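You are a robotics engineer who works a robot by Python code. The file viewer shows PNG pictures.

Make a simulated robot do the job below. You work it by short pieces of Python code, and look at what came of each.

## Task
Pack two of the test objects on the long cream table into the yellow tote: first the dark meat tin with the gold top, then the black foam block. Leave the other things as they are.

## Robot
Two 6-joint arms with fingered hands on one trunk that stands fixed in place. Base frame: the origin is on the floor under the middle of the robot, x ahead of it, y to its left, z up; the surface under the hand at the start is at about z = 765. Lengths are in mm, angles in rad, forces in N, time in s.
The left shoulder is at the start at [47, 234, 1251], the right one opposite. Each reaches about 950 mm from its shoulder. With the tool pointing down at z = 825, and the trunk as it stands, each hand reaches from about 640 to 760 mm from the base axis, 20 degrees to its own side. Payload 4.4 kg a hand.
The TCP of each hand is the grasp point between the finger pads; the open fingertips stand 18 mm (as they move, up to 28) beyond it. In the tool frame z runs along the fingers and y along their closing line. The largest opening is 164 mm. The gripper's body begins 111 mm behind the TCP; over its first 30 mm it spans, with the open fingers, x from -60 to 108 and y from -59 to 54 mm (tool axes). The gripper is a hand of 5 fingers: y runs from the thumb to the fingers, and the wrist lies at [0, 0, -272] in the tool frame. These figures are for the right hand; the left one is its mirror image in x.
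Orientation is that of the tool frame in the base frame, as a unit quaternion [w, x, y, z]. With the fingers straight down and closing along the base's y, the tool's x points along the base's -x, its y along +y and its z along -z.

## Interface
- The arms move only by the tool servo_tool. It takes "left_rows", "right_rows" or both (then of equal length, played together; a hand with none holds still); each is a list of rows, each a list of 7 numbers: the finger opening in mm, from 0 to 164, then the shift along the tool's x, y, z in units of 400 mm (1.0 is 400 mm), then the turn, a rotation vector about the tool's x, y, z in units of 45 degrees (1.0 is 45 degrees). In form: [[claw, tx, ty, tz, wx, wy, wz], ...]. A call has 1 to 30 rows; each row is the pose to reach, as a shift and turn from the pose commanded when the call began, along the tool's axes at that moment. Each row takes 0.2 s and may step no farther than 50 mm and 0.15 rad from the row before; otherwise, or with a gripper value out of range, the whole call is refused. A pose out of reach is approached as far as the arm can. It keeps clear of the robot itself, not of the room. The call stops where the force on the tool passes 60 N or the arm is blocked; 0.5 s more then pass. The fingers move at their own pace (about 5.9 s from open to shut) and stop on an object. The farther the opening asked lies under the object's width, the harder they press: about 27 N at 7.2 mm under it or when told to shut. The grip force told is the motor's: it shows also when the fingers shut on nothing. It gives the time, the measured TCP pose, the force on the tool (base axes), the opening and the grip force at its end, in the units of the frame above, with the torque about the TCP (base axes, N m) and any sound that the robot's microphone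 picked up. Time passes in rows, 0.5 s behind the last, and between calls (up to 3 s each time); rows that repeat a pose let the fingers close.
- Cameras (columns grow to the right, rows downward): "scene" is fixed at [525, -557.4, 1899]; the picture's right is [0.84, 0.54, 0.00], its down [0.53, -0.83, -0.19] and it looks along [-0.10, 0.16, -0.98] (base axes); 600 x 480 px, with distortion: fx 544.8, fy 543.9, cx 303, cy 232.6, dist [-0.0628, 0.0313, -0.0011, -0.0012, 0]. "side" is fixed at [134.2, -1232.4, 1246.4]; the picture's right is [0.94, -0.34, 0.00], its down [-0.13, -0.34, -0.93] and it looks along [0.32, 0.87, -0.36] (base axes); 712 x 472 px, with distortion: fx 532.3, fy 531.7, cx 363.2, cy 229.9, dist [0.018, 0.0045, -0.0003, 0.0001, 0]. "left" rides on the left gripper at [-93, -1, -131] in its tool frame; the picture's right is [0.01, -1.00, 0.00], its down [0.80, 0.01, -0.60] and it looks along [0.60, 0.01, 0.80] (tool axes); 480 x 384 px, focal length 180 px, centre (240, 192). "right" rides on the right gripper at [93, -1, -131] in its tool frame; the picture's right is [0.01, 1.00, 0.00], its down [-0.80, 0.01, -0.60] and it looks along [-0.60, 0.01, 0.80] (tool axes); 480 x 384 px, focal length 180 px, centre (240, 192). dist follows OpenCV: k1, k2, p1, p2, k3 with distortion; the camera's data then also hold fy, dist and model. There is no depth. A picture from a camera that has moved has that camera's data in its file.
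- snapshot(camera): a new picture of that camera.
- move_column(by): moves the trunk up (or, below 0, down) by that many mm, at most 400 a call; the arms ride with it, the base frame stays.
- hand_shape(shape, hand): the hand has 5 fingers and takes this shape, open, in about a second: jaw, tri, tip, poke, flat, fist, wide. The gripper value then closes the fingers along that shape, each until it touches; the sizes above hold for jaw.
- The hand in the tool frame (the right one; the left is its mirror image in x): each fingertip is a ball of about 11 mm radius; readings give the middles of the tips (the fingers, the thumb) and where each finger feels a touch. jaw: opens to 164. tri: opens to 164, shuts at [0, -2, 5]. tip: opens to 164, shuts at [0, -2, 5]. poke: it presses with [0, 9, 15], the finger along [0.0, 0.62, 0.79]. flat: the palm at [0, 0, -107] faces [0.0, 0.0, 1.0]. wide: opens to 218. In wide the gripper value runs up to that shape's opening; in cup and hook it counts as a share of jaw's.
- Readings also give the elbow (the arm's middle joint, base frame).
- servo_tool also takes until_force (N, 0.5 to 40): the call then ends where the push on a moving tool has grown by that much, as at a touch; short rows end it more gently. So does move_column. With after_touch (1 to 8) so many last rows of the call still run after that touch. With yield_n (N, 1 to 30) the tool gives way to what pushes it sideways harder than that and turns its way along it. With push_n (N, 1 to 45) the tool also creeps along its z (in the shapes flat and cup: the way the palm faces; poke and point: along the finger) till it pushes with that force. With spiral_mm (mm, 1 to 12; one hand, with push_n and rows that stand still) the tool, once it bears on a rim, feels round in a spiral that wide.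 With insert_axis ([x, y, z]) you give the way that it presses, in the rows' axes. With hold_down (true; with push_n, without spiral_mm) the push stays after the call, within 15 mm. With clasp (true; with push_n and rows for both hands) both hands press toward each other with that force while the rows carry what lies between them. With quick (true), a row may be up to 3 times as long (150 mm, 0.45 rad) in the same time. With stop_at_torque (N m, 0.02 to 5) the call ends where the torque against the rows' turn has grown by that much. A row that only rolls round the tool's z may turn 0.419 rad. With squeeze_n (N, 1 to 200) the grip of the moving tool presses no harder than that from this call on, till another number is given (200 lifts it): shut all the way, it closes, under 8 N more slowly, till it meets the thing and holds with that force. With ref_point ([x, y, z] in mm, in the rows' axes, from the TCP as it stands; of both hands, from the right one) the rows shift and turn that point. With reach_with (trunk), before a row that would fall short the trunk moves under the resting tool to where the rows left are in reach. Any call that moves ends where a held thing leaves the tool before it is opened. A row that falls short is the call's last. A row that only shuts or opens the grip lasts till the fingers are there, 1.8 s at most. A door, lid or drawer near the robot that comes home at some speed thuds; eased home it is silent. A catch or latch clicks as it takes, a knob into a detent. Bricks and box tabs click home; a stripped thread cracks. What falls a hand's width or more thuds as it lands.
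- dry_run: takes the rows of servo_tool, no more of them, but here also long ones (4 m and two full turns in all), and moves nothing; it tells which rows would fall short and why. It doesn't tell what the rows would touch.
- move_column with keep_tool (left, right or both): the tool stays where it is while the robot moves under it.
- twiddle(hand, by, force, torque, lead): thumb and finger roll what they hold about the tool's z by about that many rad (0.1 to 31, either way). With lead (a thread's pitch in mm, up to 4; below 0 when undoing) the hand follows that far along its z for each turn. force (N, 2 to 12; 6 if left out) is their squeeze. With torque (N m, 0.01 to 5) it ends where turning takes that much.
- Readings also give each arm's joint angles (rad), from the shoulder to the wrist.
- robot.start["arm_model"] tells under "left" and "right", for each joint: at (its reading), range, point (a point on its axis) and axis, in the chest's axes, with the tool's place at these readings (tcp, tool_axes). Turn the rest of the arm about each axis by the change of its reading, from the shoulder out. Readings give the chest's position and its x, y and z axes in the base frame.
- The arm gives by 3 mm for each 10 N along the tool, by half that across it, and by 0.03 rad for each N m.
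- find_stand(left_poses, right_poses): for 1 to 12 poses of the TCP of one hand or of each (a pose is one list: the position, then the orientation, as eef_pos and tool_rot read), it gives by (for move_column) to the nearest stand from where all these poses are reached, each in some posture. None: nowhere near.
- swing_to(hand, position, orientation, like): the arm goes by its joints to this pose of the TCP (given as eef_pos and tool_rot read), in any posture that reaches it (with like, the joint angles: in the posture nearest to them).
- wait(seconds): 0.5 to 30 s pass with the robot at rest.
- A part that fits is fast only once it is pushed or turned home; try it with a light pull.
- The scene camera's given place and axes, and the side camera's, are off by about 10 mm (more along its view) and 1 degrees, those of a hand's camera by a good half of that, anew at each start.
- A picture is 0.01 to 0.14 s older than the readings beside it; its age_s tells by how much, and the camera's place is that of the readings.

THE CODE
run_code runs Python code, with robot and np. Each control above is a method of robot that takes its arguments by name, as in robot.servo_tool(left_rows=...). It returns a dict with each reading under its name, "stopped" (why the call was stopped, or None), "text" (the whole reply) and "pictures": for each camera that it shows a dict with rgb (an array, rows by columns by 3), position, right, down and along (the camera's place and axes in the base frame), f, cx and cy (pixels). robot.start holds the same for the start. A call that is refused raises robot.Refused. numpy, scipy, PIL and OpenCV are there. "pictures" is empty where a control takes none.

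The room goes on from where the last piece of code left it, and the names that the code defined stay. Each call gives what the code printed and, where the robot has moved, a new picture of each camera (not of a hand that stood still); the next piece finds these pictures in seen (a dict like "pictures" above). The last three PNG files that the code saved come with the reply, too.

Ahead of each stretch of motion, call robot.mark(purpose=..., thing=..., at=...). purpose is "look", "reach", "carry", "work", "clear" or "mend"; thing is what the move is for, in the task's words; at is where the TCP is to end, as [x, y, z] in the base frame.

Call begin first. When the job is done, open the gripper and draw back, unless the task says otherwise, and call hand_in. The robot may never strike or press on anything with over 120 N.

Request:
begin()

```text
The code runs in /workdir/runs/start0.
time: 0.0
left_eef_pos: [646.7, -33.0, 1190.8]
left_tool_rot: [-0.001, 0.0, 1.0, 0.001]
left_wrist_force: [0.6, -0.3, 0.8]
left_wrist_torque: [-0.02, 0.0, -0.01]
left_finger_gap: 163.8
left_gripper_force: 0.0
left_shape: jaw
left_fingertips: [[-42.8, 92.5, 6.6], [-14.8, 93.1, 5.7], [13.5, 93.4, 5.3], [42.8, 92.9, 5.6], [0.2, -97.7, 3.0]]
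left_joint angles: [1.908, 0.028, 0.0, 0.267, 0.414, -2.018, 2.046]
left_elbow: [362.9, 100.4, 1347.8]
right_eef_pos: [340.9, -352.4, 1123.3]
right_tool_rot: [0.0, 0.0, 1.0, -0.001]
right_wrist_force: [0.7, 0.4, -0.5]
right_wrist_torque: [0.01, 0.03, 0.01]
right_finger_gap: 163.8
right_gripper_force: 0.0
right_shape: jaw
right_fingertips: [[43.2, 93.3, 6.7], [14.3, 93.1, 7.1], [-13.7, 93.5, 7.0], [-43.3, 92.5, 6.6], [-0.5, -95.7, 4.0]]
right_joint angles: [0.117, 2.482, 0.0, 2.194, -0.73, 1.166, 2.005]
right_elbow: [42.6, -458.9, 1507.5]
trunk travel left (down, up): [-477.0, 265.0]
chest position: [13.1, -3.5, 1224.8]
chest axes: [[0.9995, 0.0001, -0.0318], [0.0, 1.0, 0.0029], [0.0318, -0.0029, 0.9995]]
at 0 s; pictures: scene, right, left, side
```

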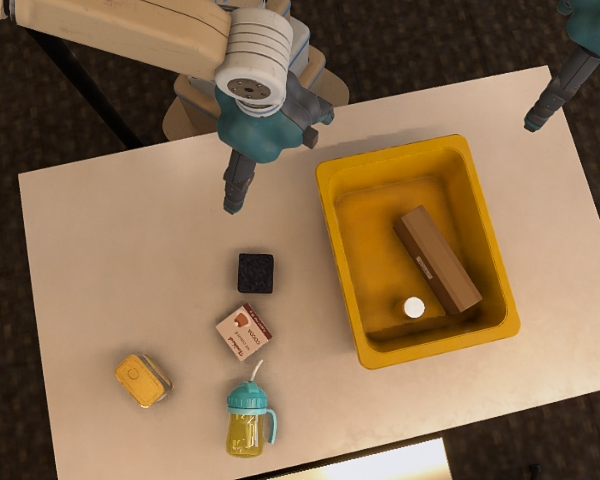

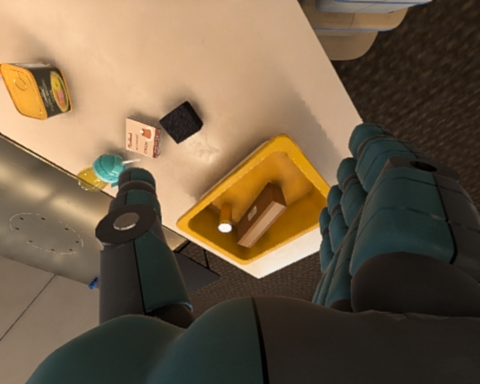

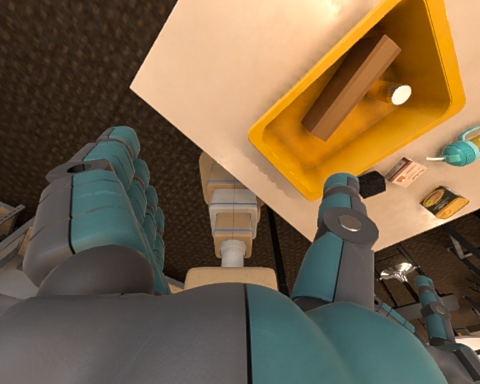

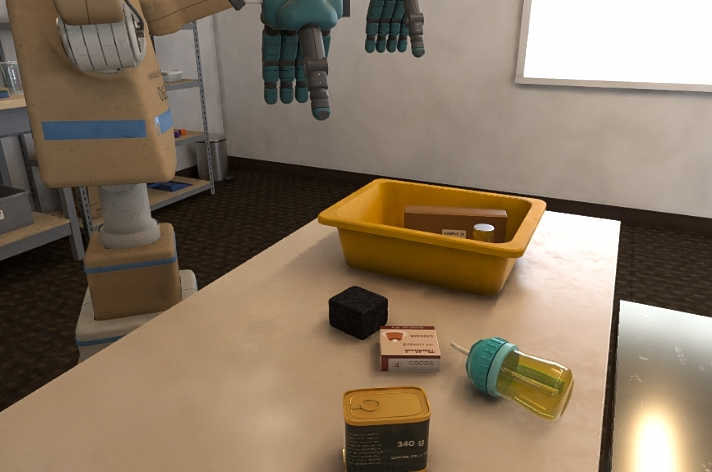

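```python
import cv2, json
from PIL import Image
S=robot.start
print(S.keys())
for k,p in S['pictures'].items():
    print(k,{a:(b if a!='rgb' else b.shape) for a,b in p.items()})
print(json.dumps(S['arm_model'],default=lambda x:np.array(x).tolist()))
def crop(p,box,s,name):
    im=Image.fromarray(np.asarray(p['rgb']).astype(np.uint8)).crop(box)
    im=im.resize((im.width*s,im.height*s),Image.BICUBIC); im.save(name)
P0=S['pictures']
crop(P0['scene'],(90,230,310,470),5,'a.png')
crop(P0['scene'],(300,120,540,380),4,'b.png')
crop(P0['side'],(300,160,600,472),4,'c.png')
```

```text
dict_keys(['stopped', 'text', 'time', 'left_eef_pos', 'left_tool_rot', 'left_wrist_force', 'left_wrist_torque', 'left_finger_gap', 'left_gripper_force', 'left_shape', 'left_fingertips', 'left_joint angles', 'left_elbow', 'right_eef_pos', 'right_tool_rot', 'right_wrist_force', 'right_wrist_torque', 'right_finger_gap', 'right_gripper_force', 'right_shape', 'right_fingertips', 'right_joint angles', 'right_elbow', 'trunk travel left (down, up)', 'chest position', 'chest axes', 'pictures', 'arm_model'])
scene {'position': array([ 525. , -557.4, 1899. ]), 'right': array([0.8444, 0.5357, 0.    ]), 'down': array([ 0.5256, -0.8284, -0.1939]), 'along': array([-0.1039,  0.1637, -0.981 ]), 'f': 544.8, 'cx': 303.0, 'cy': 232.6, 'fy': 543.9, 'dist': array([-0.0628,  0.0313, -0.0011, -0.0012,  0.    ]), 'model': 'radial', 'age_s': 0.029, 'rgb': (480, 600, 3)}
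right {'position': array([ 249.1, -352.3, 1254.5]), 'right': array([-0.013 ,  0.9999,  0.0019]), 'down': array([0.8009, 0.0093, 0.5987]), 'along': array([ 0.5986,  0.0092, -0.801 ]), 'f': 180.5, 'cx': 240.0, 'cy': 192.0, 'age_s': 0.015, 'rgb': (384, 480, 3)}
left {'position': array([ 742.1,  -32.2, 1319.4]), 'right': array([-0.011 , -0.9999, -0.0019]), 'down': array([-0.798 ,  0.0076,  0.6026]), 'along': array([-0.6026,  0.0082, -0.7981]), 'f': 180.5, 'cx': 240.0, 'cy': 192.0, 'age_s': 0.045, 'rgb': (384, 480, 3)}
side {'position': array([  134.2, -1232.4,  1246.4]), 'right': array([ 0.9388, -0.3445,  0.    ]), 'down': array([-0.1252, -0.3411, -0.9317]), 'along': array([ 0.321 ,  0.8746, -0.3633]), 'f': 532.3, 'cx': 363.2, 'cy': 229.9, 'fy': 531.7, 'dist': array([ 0.018 ,  0.0045, -0.0003,  0.0001,  0.    ]), 'model': 'radial', 'age_s': 0.04, 'rgb': (472, 712, 3)}
{"left": {"at": [1.90782, 0.02793, 0.0, 0.26791, 0.41399, -2.0169, 2.04605], "range": [[-1.15192, 2.96706], [-0.40143, 2.56563], [0.0, 0.0], [0.03491, 2.51327], [-2.86234, 2.86234], [-2.00713, 2.00713], [-3.00197, 3.00197]], "point": [[12.6, 174.0, 0.5], [32.5, 237.7, 27.5], [128.8, 200.5, 52.0], [343.1, 105.3, 137.1], [442.6, 67.8, 160.4], [617.1, -23.5, 262.8], [619.1, -23.7, 207.8]], "axis": [[0.0017, -0.9562, -0.2927], [-0.3362, -0.2762, 0.9004], [0.0, 0.0, 0.0], [-0.2515, -0.895, -0.3685], [-0.7862, 0.4109, -0.4615], [-0.4573, -0.8892, -0.0127], [-0.0357, 0.004, 0.9994]], "slides": [false, false, false, false, false, false, false], "tcp": [626.8, -24.5, -9.0], "tool_axes": [[-0.9994, -0.0001, -0.0357], [0.0, 1.0, -0.004], [0.0357, -0.004, -0.9994]]}, "right": {"at": [0.11676, 2.48168, 0.0, 2.19336, -0.72937, 1.16675, 2.00486], "range": [[-1.15192, 2.96706], [-0.40143, 2.56563], [0.0, 0.0], [0.03491, 2.51327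], [-2.86234, 2.86234], [-2.00713, 2.00713], [-3.00197, 3.00197]], "point": [[12.6, -166.8, 1.5], [15.1, -238.8, 1.9], [7.5, -303.7, 85.4], [20.3, -454.0, 284.0], [125.0, -428.5, 267.8], [313.2, -343.1, 187.0], [315.2, -343.4, 132.0]], "axis": [[-0.0019, -0.9545, 0.2983], [-0.9925, -0.0347, -0.1172], [0.0, 0.0, 0.0], [-0.099, 0.7902, 0.6048], [0.848, 0.385, -0.3642], [-0.4208, 0.9069, -0.021], [0.0371, -0.0059, -0.9993]], "slides": [false, false, false, false, false, false, false], "tcp": [323.3, -344.7, -84.8], "tool_axes": [[-0.9993, -0.0007, -0.0371], [-0.0005, 1.0, -0.0059], [0.0371, -0.0059, -0.9993]]}}
at 0 s; pictures: a.png, b.png, c.png
```

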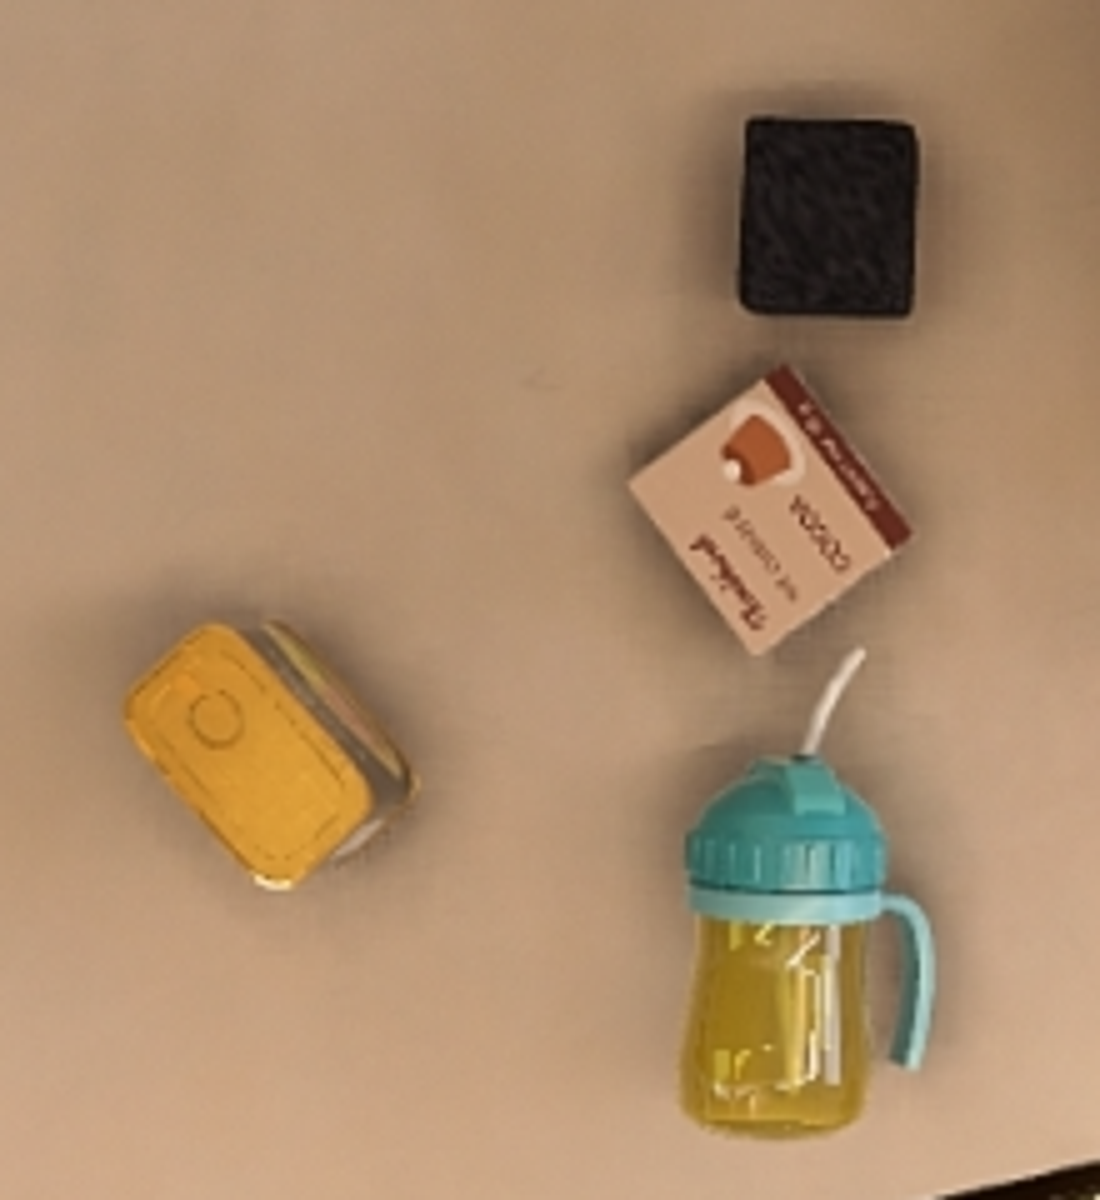

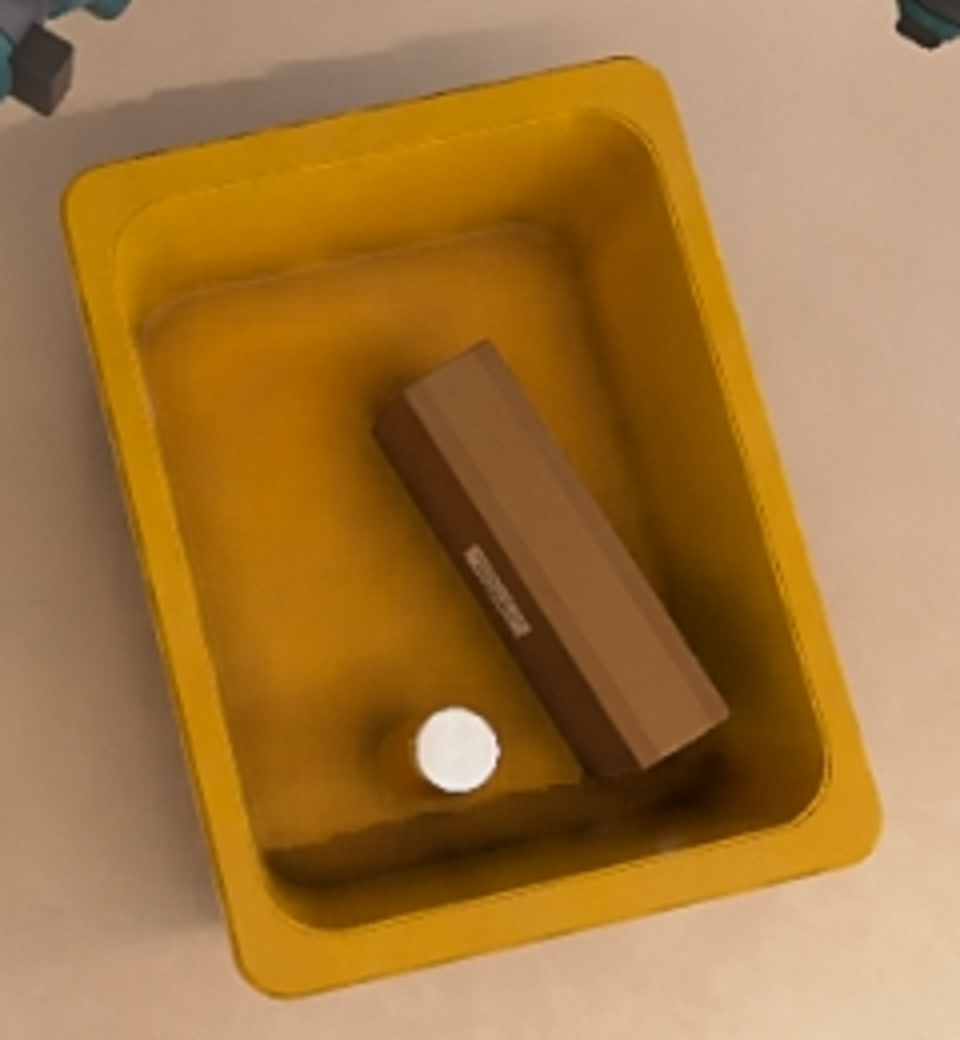

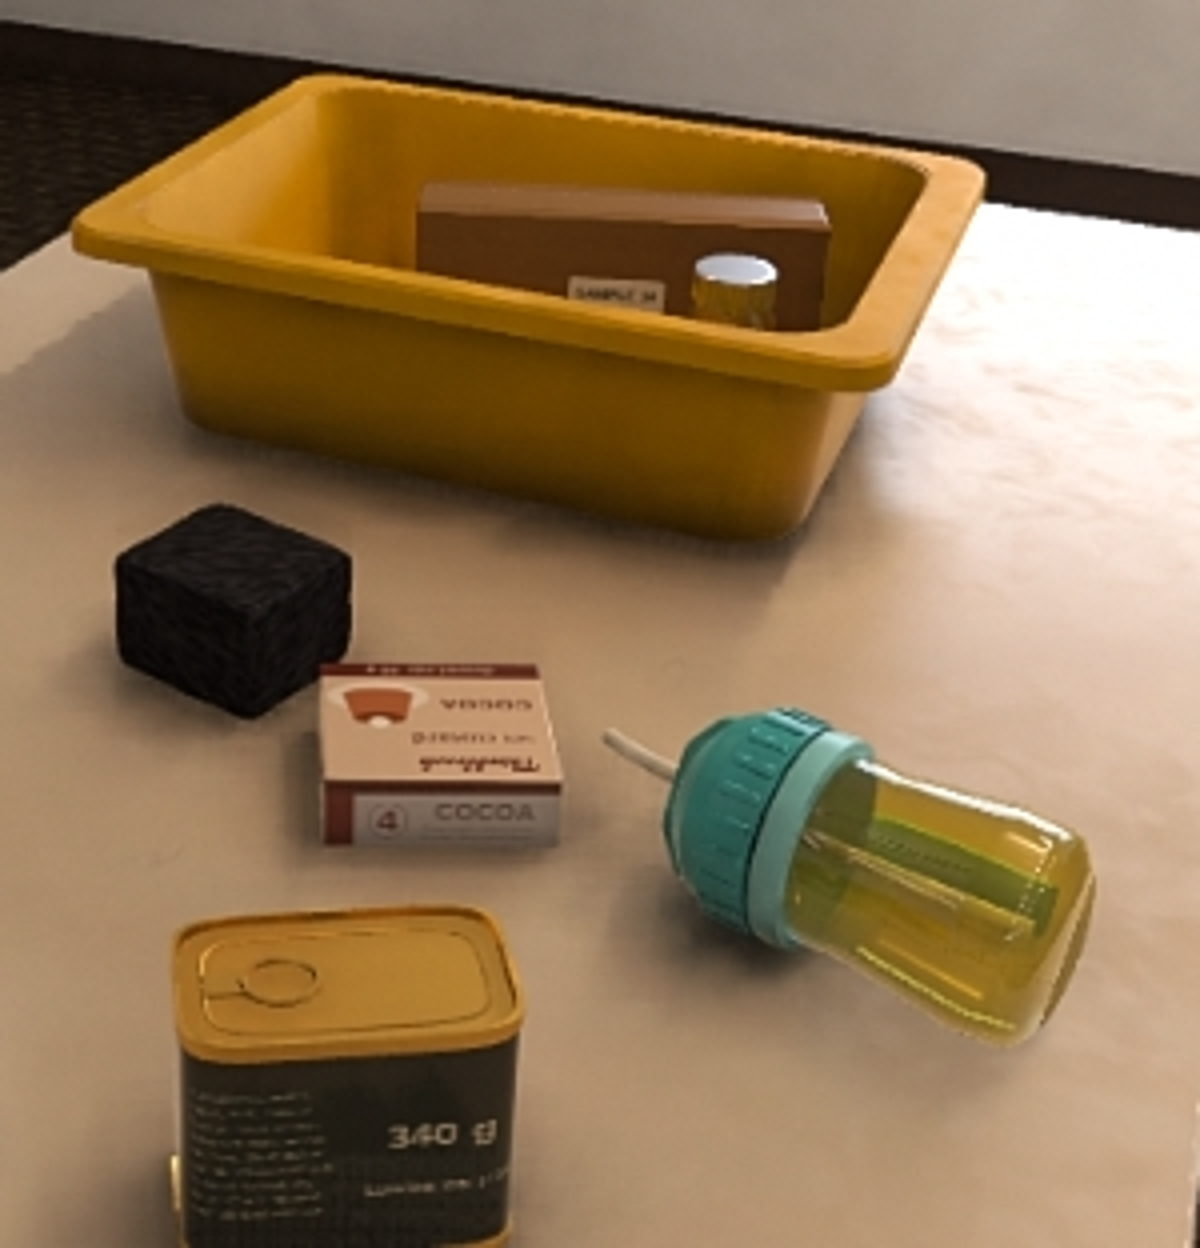

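```python
crop(P0['right'],(0,40,220,200),5,'a.png')
crop(P0['right'],(160,110,360,290),5,'b.png')
crop(P0['left'],(230,0,480,240),4,'c.png')
def ray(p,u,v):
    f=p['f'];fy=p.get('fy',f)
    if 'dist' in p:
        K=np.array([[f,0,p['cx']],[0,fy,p['cy']],[0,0,1]])
        x,y=cv2.undistortPoints(np.array([[[u,v]]],float),K,np.array(p['dist'],float)).ravel()
    else: x,y=(u-p['cx'])/f,(v-p['cy'])/fy
    d=x*np.array(p['right'])+y*np.array(p['down'])+np.array(p['along'])
    return np.array(p['position'],float),d/np.linalg.norm(d)
def onz(p,u,v,z):
    o,d=ray(p,u,v); return o+d*(z-o[2])/d[2]
def proj(p,X):
    X=np.atleast_2d(np.array(X,float))-p['position']
    x=X@p['right'];y=X@p['down'];z=X@p['along']
    x=x/z;y=y/z
    if 'dist' in p:
        k1,k2,p1,p2,k3=p['dist'];r2=x*x+y*y
        c=1+k1*r2+k2*r2*r2+k3*r2**3
        x,y=x*c+2*p1*x*y+p2*(r2+2*x*x),y*c+p1*(r2+2*y*y)+2*p2*x*y
    return np.c_[x*p['f']+p['cx'],y*p.get('fy',p['f'])+p['cy']]
def tri(obs):
    A=np.zeros((3,3));b=np.zeros(3);R=[]
    for p,u,v in obs:
        o,d=ray(p,u,v);M=np.eye(3)-np.outer(d,d);A+=M;b+=M@o;R.append((o,M))
    X=np.linalg.solve(A,b)
    return X.round(1),[round(float(np.linalg.norm(M@(X-o))),1) for o,M in R]
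np.set_printoptions(suppress=True,precision=3,linewidth=160)
```

```text
at 0 s; pictures: a.png, b.png, c.png
```

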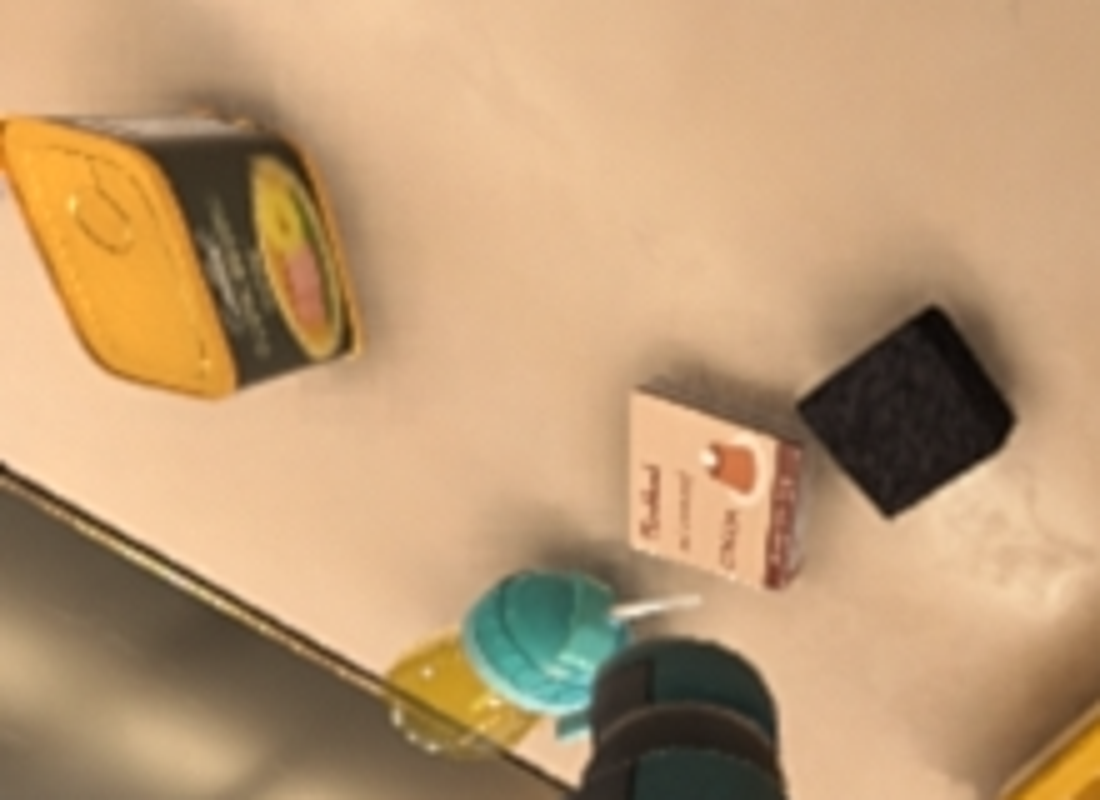

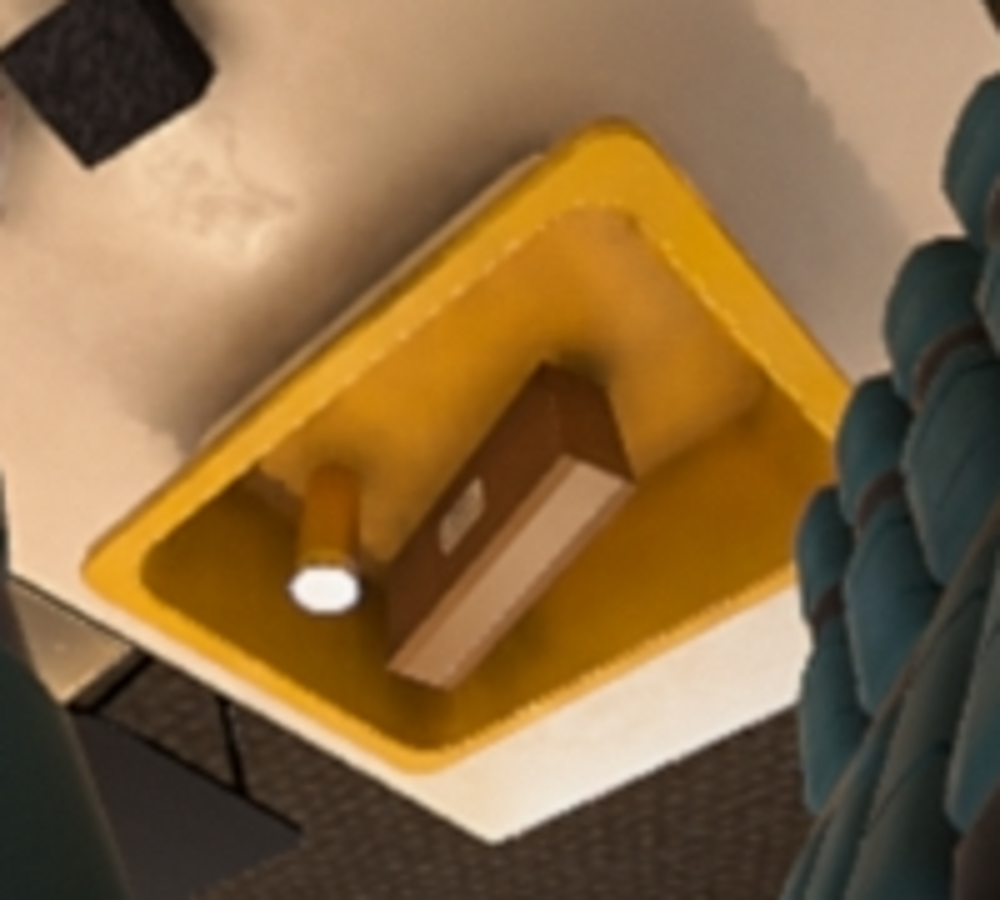

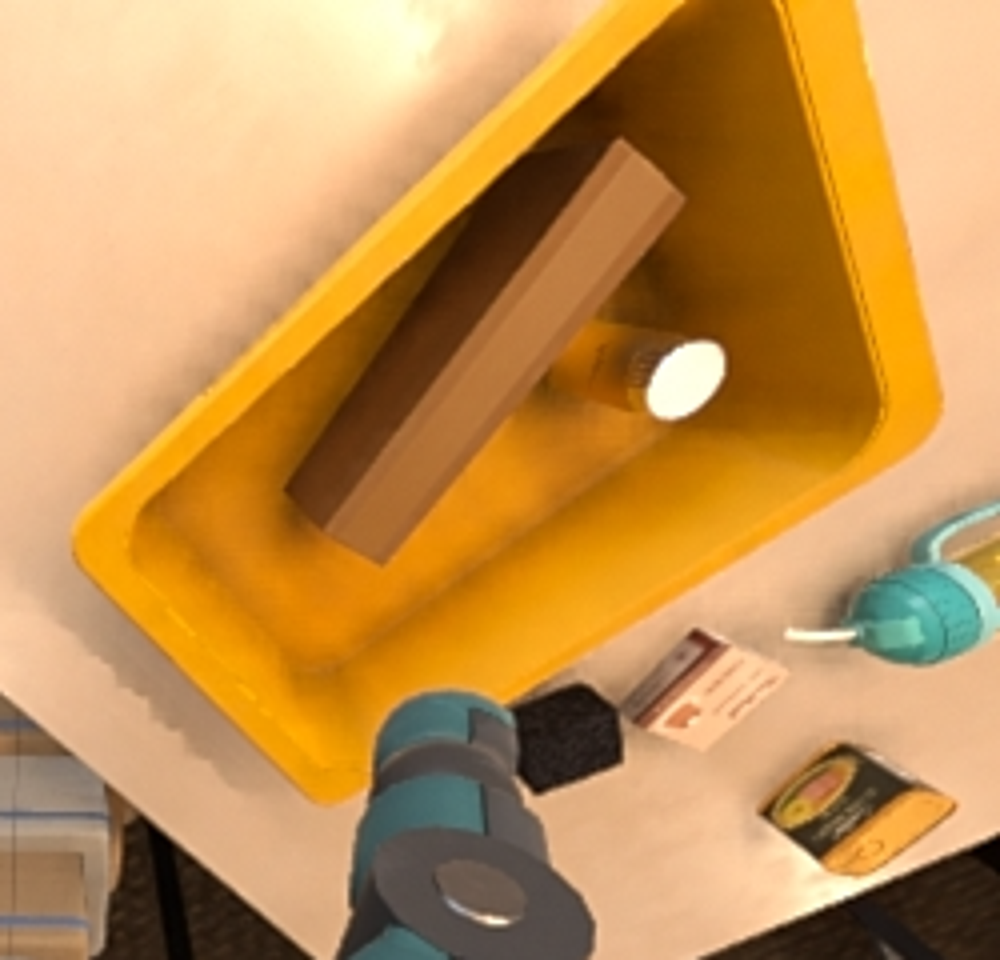

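```python
from scipy.optimize import least_squares
from scipy.spatial.transform import Rotation as Rot, Slerp
def cc(x0,y0,s): return lambda X,Y:(x0+X/s-0.5,y0+Y/s-0.5)
sa,sb,sd,ra,rb,lc=cc(90,230,5),cc(300,120,4),cc(300,160,4),cc(0,40,5),cc(160,110,5),cc(230,0,4)
OBS={
'cA':dict(scene=sa(782,364),side=sd(320,665),right=ra(800,444),left=lc(636,722)),
'cB':dict(scene=sa(915,533),side=sd(538,664),right=ra(783,590),left=lc(730,642)),
'cC':dict(scene=sa(757,657),side=sd(563,783),right=ra(630,548),left=lc(789,674)),
'cD':dict(scene=sa(628,484),side=sd(322,783),right=ra(634,390),left=lc(704,752)),
'straw':dict(scene=sa(860,652),side=sd(606,735),right=ra(700,600),left=lc(787,633)),
'cyl':dict(scene=sb(457,750),side=sd(736,268),right=rb(325,589),left=lc(686,379)),
'E':dict(scene=sb(403,390),side=sd(417,210),right=rb(563,455),left=lc(385,566)),
'F':dict(scene=sb(487,340),side=sd(424,183),right=rb(635,487),left=lc(324,531)),
'G':dict(scene=sb(731,714),side=sd(823,203),right=rb(447,690),left=lc(621,138)),
'H':dict(scene=sb(643,770),side=sd(831,231),right=rb(387,667),left=lc(687,197)),
'ring':dict(scene=sa(216,719),side=sd(277,982),right=ra(103,220)),
'tc1':dict(scene=(548,65.5),left=(130,88)),
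'tc2':dict(side=(620,221),right=rb(493,842)),
'Eb':dict(scene=sb(372,430),right=rb(545,362)),
}
for k,o in OBS.items(): print(k,tri([(P0[c],*uv) for c,uv in o.items()]))
def adj(p,x):
    q=dict(p);R=Rot.from_rotvec(x[3:6]).as_matrix()
    q['position']=p['position']+x[:3]
    for a in('right','down','along'): q[a]=R@p[a]
    return q
def BA(CAM,OBS,sig):
    cn=list(CAM);pn=list(OBS)
    X0=np.concatenate([np.zeros(6*len(cn))]+[tri([(CAM[c],*uv) for c,uv in OBS[k].items()])[0] for k in pn])
    def res(x):
        C={c:adj(CAM[c],x[6*i:6*i+6]) for i,c in enumerate(cn)}
        r=[]
        for i,c in enumerate(cn): r+=list(x[6*i:6*i+3]/sig[c][0])+list(x[6*i+3:6*i+6]/sig[c][1])
        Xs=x[6*len(cn):].reshape(-1,3)
        for k,X in zip(pn,Xs):
            for c,uv in OBS[k].items(): r+=list((proj(C[c],X)[0]-uv)/0.6)
            if k.startswith('tc'): r.append((X[2]-765)/4)
        return np.array(r)
    s=least_squares(res,X0,x_scale='jac')
    x=s.x
    return {c:adj(CAM[c],x[6*i:6*i+6]) for i,c in enumerate(cn)},dict(zip(pn,x[6*len(cn):].reshape(-1,3))),x[:6*len(cn)].reshape(-1,6),s
C0,PT,dx,s=BA(P0,OBS,dict(scene=(8,.012),side=(8,.012),left=(4,.007),right=(4,.007)))
print(list(P0),dx,s.cost)
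for k,X in PT.items(): print(k,X,[(c,(proj(C0[c],X)[0]-uv).round(1)) for c,uv in OBS[k].items()])
```

```text
cA (array([ 396. , -552.1,  795.3]), [9.1, 14.9, 1.0, 9.9])
cB (array([ 476.1, -582.7,  798. ]), [6.3, 14.8, 2.7, 7.9])
cC (array([ 448.6, -655.5,  796.8]), [5.7, 14.8, 2.2, 14.0])
cD (array([ 368.4, -625.4,  796.7]), [7.1, 13.6, 1.4, 11.5])
straw (array([ 481.9, -631.7,  793.8]), [6.1, 12.8, 1.6, 10.4])
cyl (array([ 675.7, -395. ,  869.8]), [6.8, 15.8, 1.1, 9.1])
E (array([ 567.7, -257.5,  868.9]), [8.8, 15.2, 1.9, 7.8])
F (array([ 590.9, -213.5,  867.9]), [9.7, 15.8, 1.3, 8.1])
G (array([ 779.4, -313.2,  866. ]), [8.2, 16.9, 1.0, 9.8])
H (array([ 756.2, -356.4,  866. ]), [7.0, 16.2, 0.8, 9.3])
ring (array([ 296.6, -781.7,  849.4]), [8.3, 9.1, 4.5])
tc1 (array([673.6, 274. , 750.5]), [1.4, 1.4])
tc2 (array([1202.6, -242.2,  759.1]), [6.5, 6.5])
Eb (array([ 558.9, -259.9,  785.5]), [1.2, 1.2])
['scene', 'right', 'left', 'side'] [[ 5.488 -0.466 -5.639  0.001 -0.    -0.005]
 [-1.558  0.549 -0.388 -0.003  0.001  0.001]
 [ 2.165 -1.12   2.321 -0.004 -0.004  0.007]
 [-7.914  2.748 -2.382 -0.005  0.     0.008]] 19.317895653370424
cA [ 395.097 -553.939  793.178] [('scene', array([ 0.5, -0.1])), ('side', array([-0.4,  0.4])), ('right', array([-0.1,  0.6])), ('left', array([0.3, 0.7]))]
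cB [ 476.047 -583.809  795.385] [('scene', array([-0.3,  0.6])), ('side', array([-0.2, -0.1])), ('right', array([-0.4,  0.9])), ('left', array([-1.2,  0. ]))]
cC [ 448.894 -656.832  793.822] [('scene', array([-0.2, -0. ])), ('side', array([-0.5, -0.1])), ('right', array([ 0.6, -0.5])), ('left', array([ 1.1, -0.9]))]
cD [ 368.037 -627.401  793.365] [('scene', array([-0.1, -0.1])), ('side', array([ 0.1, -0.1])), ('right', array([-0. , -0.2])), ('left', array([ 0.1, -0.5]))]
straw [ 481.449 -632.623  791.658] [('scene', array([-0.2, -0.7])), ('side', array([ 0.7, -0. ])), ('right', array([-0.2, -0.2])), ('left', array([-0.2,  0.1]))]
cyl [ 675.288 -394.888  867.496] [('scene', array([ 0.1, -0.1])), ('side', array([0.2, 0.2])), ('right', array([-0. ,  0.3])), ('left', array([-0. ,  0.3]))]
E [ 566.367 -257.762  864.542] [('scene', array([-0., -0.])), ('side', array([0.4, 0.2])), ('right', array([0.1, 0.1])), ('left', array([-0.1,  0.4]))]
F [ 589.374 -213.54   863.09 ] [('scene', array([0.3, 0.1])), ('side', array([0.1, 0. ])), ('right', array([ 0.1, -0.3])), ('left', array([0.1, 0.3]))]
G [ 778.817 -312.007  862.95 ] [('scene', array([-0.3,  0.6])), ('side', array([-0.4, -0.5])), ('right', array([ 0.5, -0.4])), ('left', array([-0.1, -0.3]))]
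H [ 755.743 -355.799  863.516] [('scene', array([ 0.2, -0.1])), ('side', array([0.1, 0.1])), ('right', array([-0., -0.])), ('left', array([0.1, 0.2]))]
ring [ 293.864 -780.602  845.441] [('scene', array([0.2, 0.2])), ('side', array([-0., -0.])), ('right', array([-0. , -0.2]))]
tc1 [679.713 260.39  766.733] [('scene', array([-0.3, -0.2])), ('left', array([-0. , -0.4]))]
tc2 [1176.619 -244.857  763.339] [('side', array([-0.1, -0. ])), ('right', array([-0.1,  0.2]))]
Eb [ 566.751 -257.146  769.339] [('scene', array([ 0.1, -0.2])), ('right', array([-0.3, -0.1]))]
at 0 s; pictures: none, as the robot has not moved
```

```python
sc,si=C0['scene'],C0['side']
def ortho(p,z,x0,x1,y0,y1,s):
    xs=np.arange(x0,x1,1/s);ys=np.arange(y1,y0,-1/s)
    X,Y=np.meshgrid(xs,ys);uv=proj(p,np.c_[X.ravel(),Y.ravel(),np.full(X.size,z)])
    im=cv2.remap(np.asarray(p['rgb']).astype(np.uint8),uv[:,0].reshape(X.shape).astype(np.float32),uv[:,1].reshape(X.shape).astype(np.float32),cv2.INTER_CUBIC)
    return im
def grid(im,x0,x1,y0,y1,s,st):
    im=im.copy()
    for x in range(int(np.ceil(x0/st)*st),x1,st):
        cv2.line(im,(int((x-x0)*s),0),(int((x-x0)*s),im.shape[0]),(0,200,255),1);cv2.putText(im,str(x),(int((x-x0)*s)+2,12),0,.4,(255,255,255))
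    for y in range(int(np.ceil(y0/st)*st),y1,st):
        cv2.line(im,(0,int((y1-y)*s)),(im.shape[1],int((y1-y)*s)),(0,200,255),1);cv2.putText(im,str(y),(2,int((y1-y)*s)-2),0,.4,(255,255,255))
    return im
b=(230,390,-860,-710,3)
ims=[]
for c in('scene','side','right'):
    im=ortho(C0[c],847,*b)
    hsv=cv2.cvtColor(im,cv2.COLOR_RGB2HSV)
    m=((hsv[...,1]>140)&(hsv[...,2]>120)).astype(np.uint8)
    m=cv2.morphologyEx(m,cv2.MORPH_CLOSE,np.ones((7,7)))
    cs,_=cv2.findContours(m,cv2.RETR_EXTERNAL,cv2.CHAIN_APPROX_NONE);k=max(cs,key=cv2.contourArea)
    (u,v),(w,h),a=cv2.minAreaRect(k);print(c,b[0]+u/3,b[3]-v/3,w/3,h/3,a)
    ims.append(grid(im,*b,20))
Image.fromarray(np.hstack(ims)).save('a.png')
print('foam',tri([(sc,*sa(918,126)),(si,*sd(220,503))]),tri([(sc,*sa(912,318)),(si,*sd(352,556)),(C0['right'],*ra(890,520))]),tri([(sc,*sa(738,312)),(si,*sd(248,607)),(C0['right'],*ra(795,406))]),tri([(sc,*sa(746,116)),(si,*sd(114,560))]))
print('tote',tri([(sc,*sb(72,180)),(si,*sd(76,222)),(C0['right'],*rb(615,122)),(C0['left'],*lc(322,803))]),tri([(sc,*sb(255,988)),(si,*sd(880,362)),(C0['right'],*rb(82,575)),(C0['left'],*lc(940,420))]),tri([(sc,*sb(650,62)),(si,*sd(315,75)),(C0['left'],*lc(72,548))]),tri([(sc,*sb(876,850)),(si,*sd(978,165)),(C0['right'],*rb(420,775))]))
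b=(310,460,-540,-390,3)
Image.fromarray(np.hstack([grid(ortho(C0[c],815,*b),*b,20) for c in('scene','side','right')])).save('b.png')
b=(340,920,-570,0,2)
Image.fromarray(grid(ortho(sc,905,*b),*b,50)).save('c.png')
```

```text
scene 310.93800354003906 -784.6077067057291 98.75215657552083 57.92469278971354 13.81502628326416
side 311.5262145996094 -787.2333068847656 95.84603881835938 60.56840515136719 14.685196876525879
right 310.44439188639325 -782.9923248291016 99.16356404622395 61.922749837239586 13.5704345703125
foam (array([ 390.9, -446. ,  813.6]), [0.1, 0.1]) (array([ 427.8, -510.1,  812.1]), [3.1, 1.8, 2.5]) (array([ 369.9, -543.5,  817.3]), [3.6, 1.9, 2.9]) (array([ 331.7, -479.9,  814.4]), [1.5, 1.5])
tote (array([ 377.1, -257.9,  878.4]), [1.3, 3.4, 4.0, 2.4]) (array([ 653.2, -539.5,  879. ]), [3.7, 2.3, 1.4, 3.1]) (array([586.6, -52.5, 881.5]), [0.4, 0.3, 0.5]) (array([ 862.4, -332.1,  879.4]), [2.1, 1.1, 1.6])
at 0 s; pictures: a.png, b.png, c.png
```

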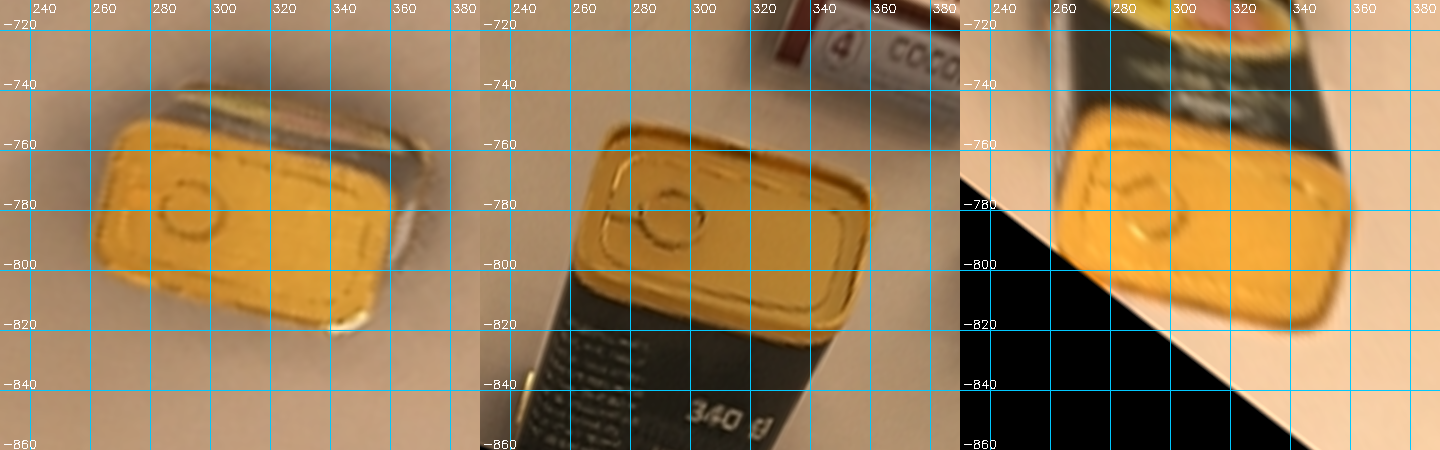

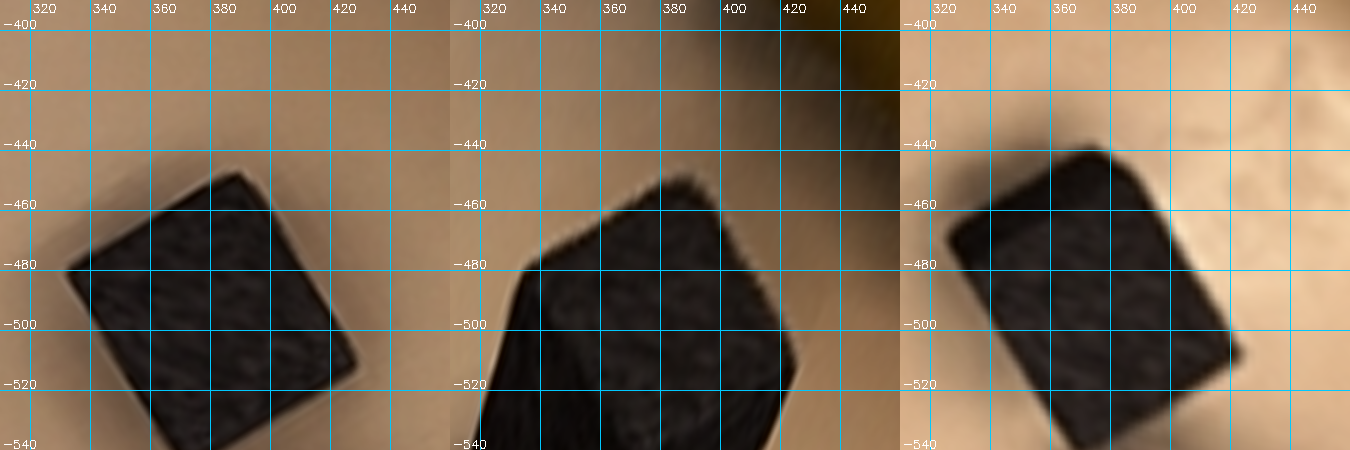

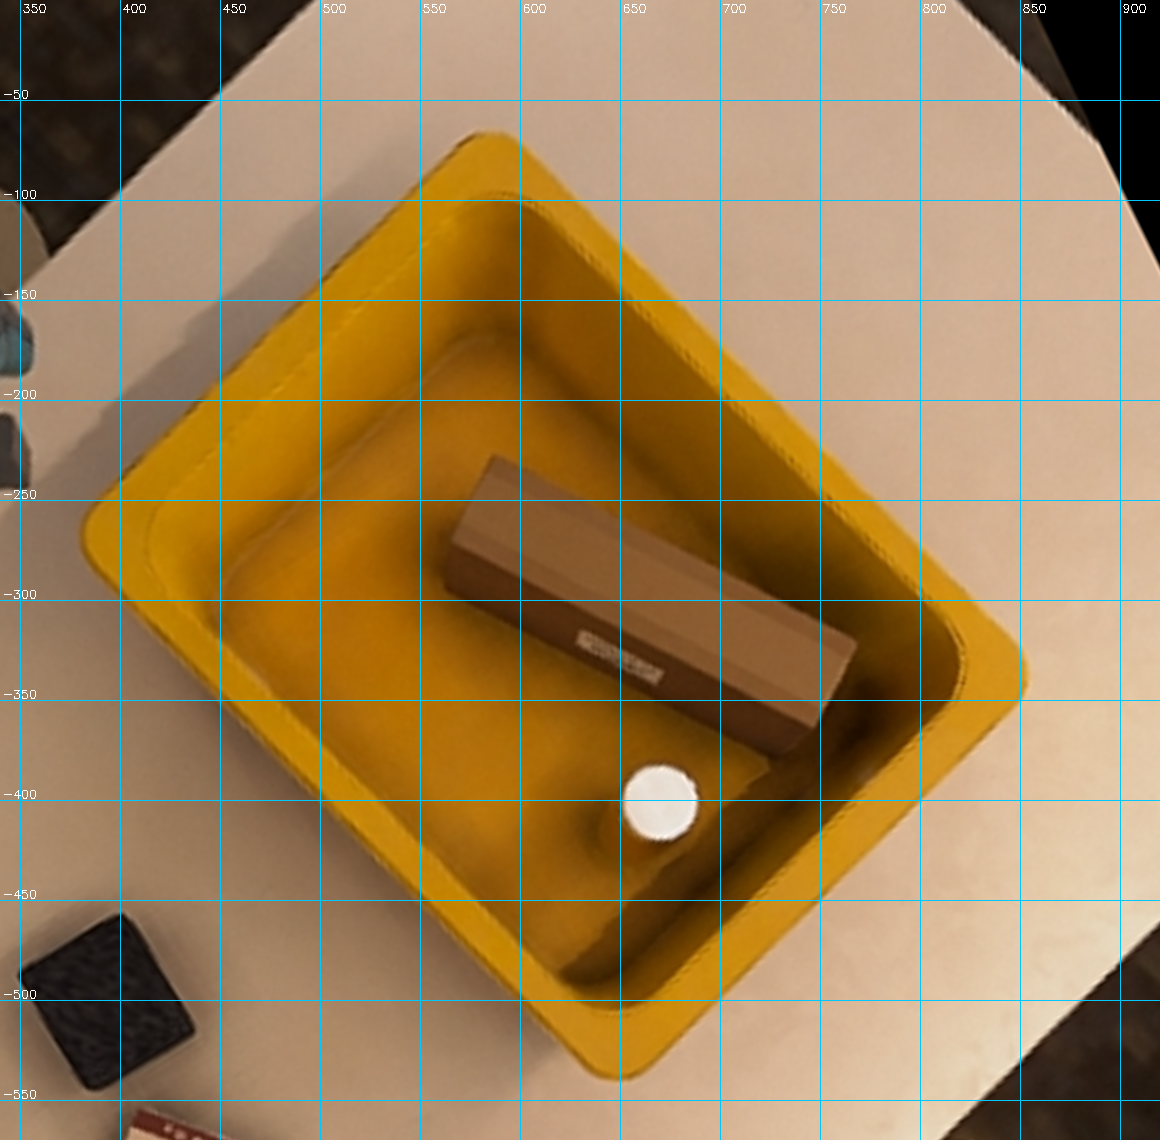

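```python
TC=np.array([620,-295.5]);ta=np.radians(-45.3)
TA=np.array([np.cos(ta),np.sin(ta)]);TB=np.array([-np.sin(ta),np.cos(ta)])
def t2b(a,b): return TC+a*TA+b*TB
def b2t(X): X=np.array(X)[...,:2]-TC; return np.stack([X@TA,X@TB],-1)
def orthoT(p,z,x0,x1,y0,y1,s):
    xs=np.arange(x0,x1,1/s);ys=np.arange(y1,y0,-1/s)
    A,B=np.meshgrid(xs,ys);XY=TC+A.reshape(-1,1)*TA+B.reshape(-1,1)*TB
    uv=proj(p,np.c_[XY,np.full(A.size,z)])
    return cv2.remap(np.asarray(p['rgb']).astype(np.uint8),uv[:,0].reshape(A.shape).astype(np.float32),uv[:,1].reshape(A.shape).astype(np.float32),cv2.INTER_CUBIC)
b=(-220,220,-170,170,2)
Image.fromarray(np.hstack([grid(orthoT(C0[c],880,*b),*b,50) for c in('scene','left')])).save('a.png')
Image.fromarray(np.hstack([grid(orthoT(C0[c],769,*b),*b,50) for c in('scene','left')])).save('b.png')
for k in('E','F','G','H','cyl'): print(k,b2t(PT[k]))
crop(P0['side'],(240,0,440,130),6,'c.png')
print(S['text'])
```

```text
E [-64.549 -11.578]
F [-79.799  35.882]
G [123.444 101.276]
H [138.342  54.072]
cyl [109.534 -30.61 ]
time: 0.0
left_eef_pos: [646.7, -33.0, 1190.8]
left_tool_rot: [-0.001, 0.0, 1.0, 0.001]
left_wrist_force: [0.6, -0.3, 0.8]
left_wrist_torque: [-0.02, 0.0, -0.01]
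left_finger_gap: 163.8
left_gripper_force: 0.0
left_shape: jaw
left_fingertips: [[-42.8, 92.5, 6.6], [-14.8, 93.1, 5.7], [13.5, 93.4, 5.3], [42.8, 92.9, 5.6], [0.2, -97.7, 3.0]]
left_joint angles: [1.908, 0.028, 0.0, 0.267, 0.414, -2.018, 2.046]
left_elbow: [362.9, 100.4, 1347.8]
right_eef_pos: [340.9, -352.4, 1123.3]
right_tool_rot: [0.0, 0.0, 1.0, -0.001]
right_wrist_force: [0.7, 0.4, -0.5]
right_wrist_torque: [0.01, 0.03, 0.01]
right_finger_gap: 163.8
right_gripper_force: 0.0
right_shape: jaw
right_fingertips: [[43.2, 93.3, 6.7], [14.3, 93.1, 7.1], [-13.7, 93.5, 7.0], [-43.3, 92.5, 6.6], [-0.5, -95.7, 4.0]]
right_joint angles: [0.117, 2.482, 0.0, 2.194, -0.73, 1.166, 2.005]
right_elbow: [42.6, -458.9, 1507.5]
trunk travel left (down, up): [-477.0, 265.0]
chest position: [13.1, -3.5, 1224.8]
chest axes: [[0.9995, 0.0001, -0.0318], [0.0, 1.0, 0.0029], [0.0318, -0.0029, 0.9995]]
at 0 s; pictures: a.png, b.png, c.png
```

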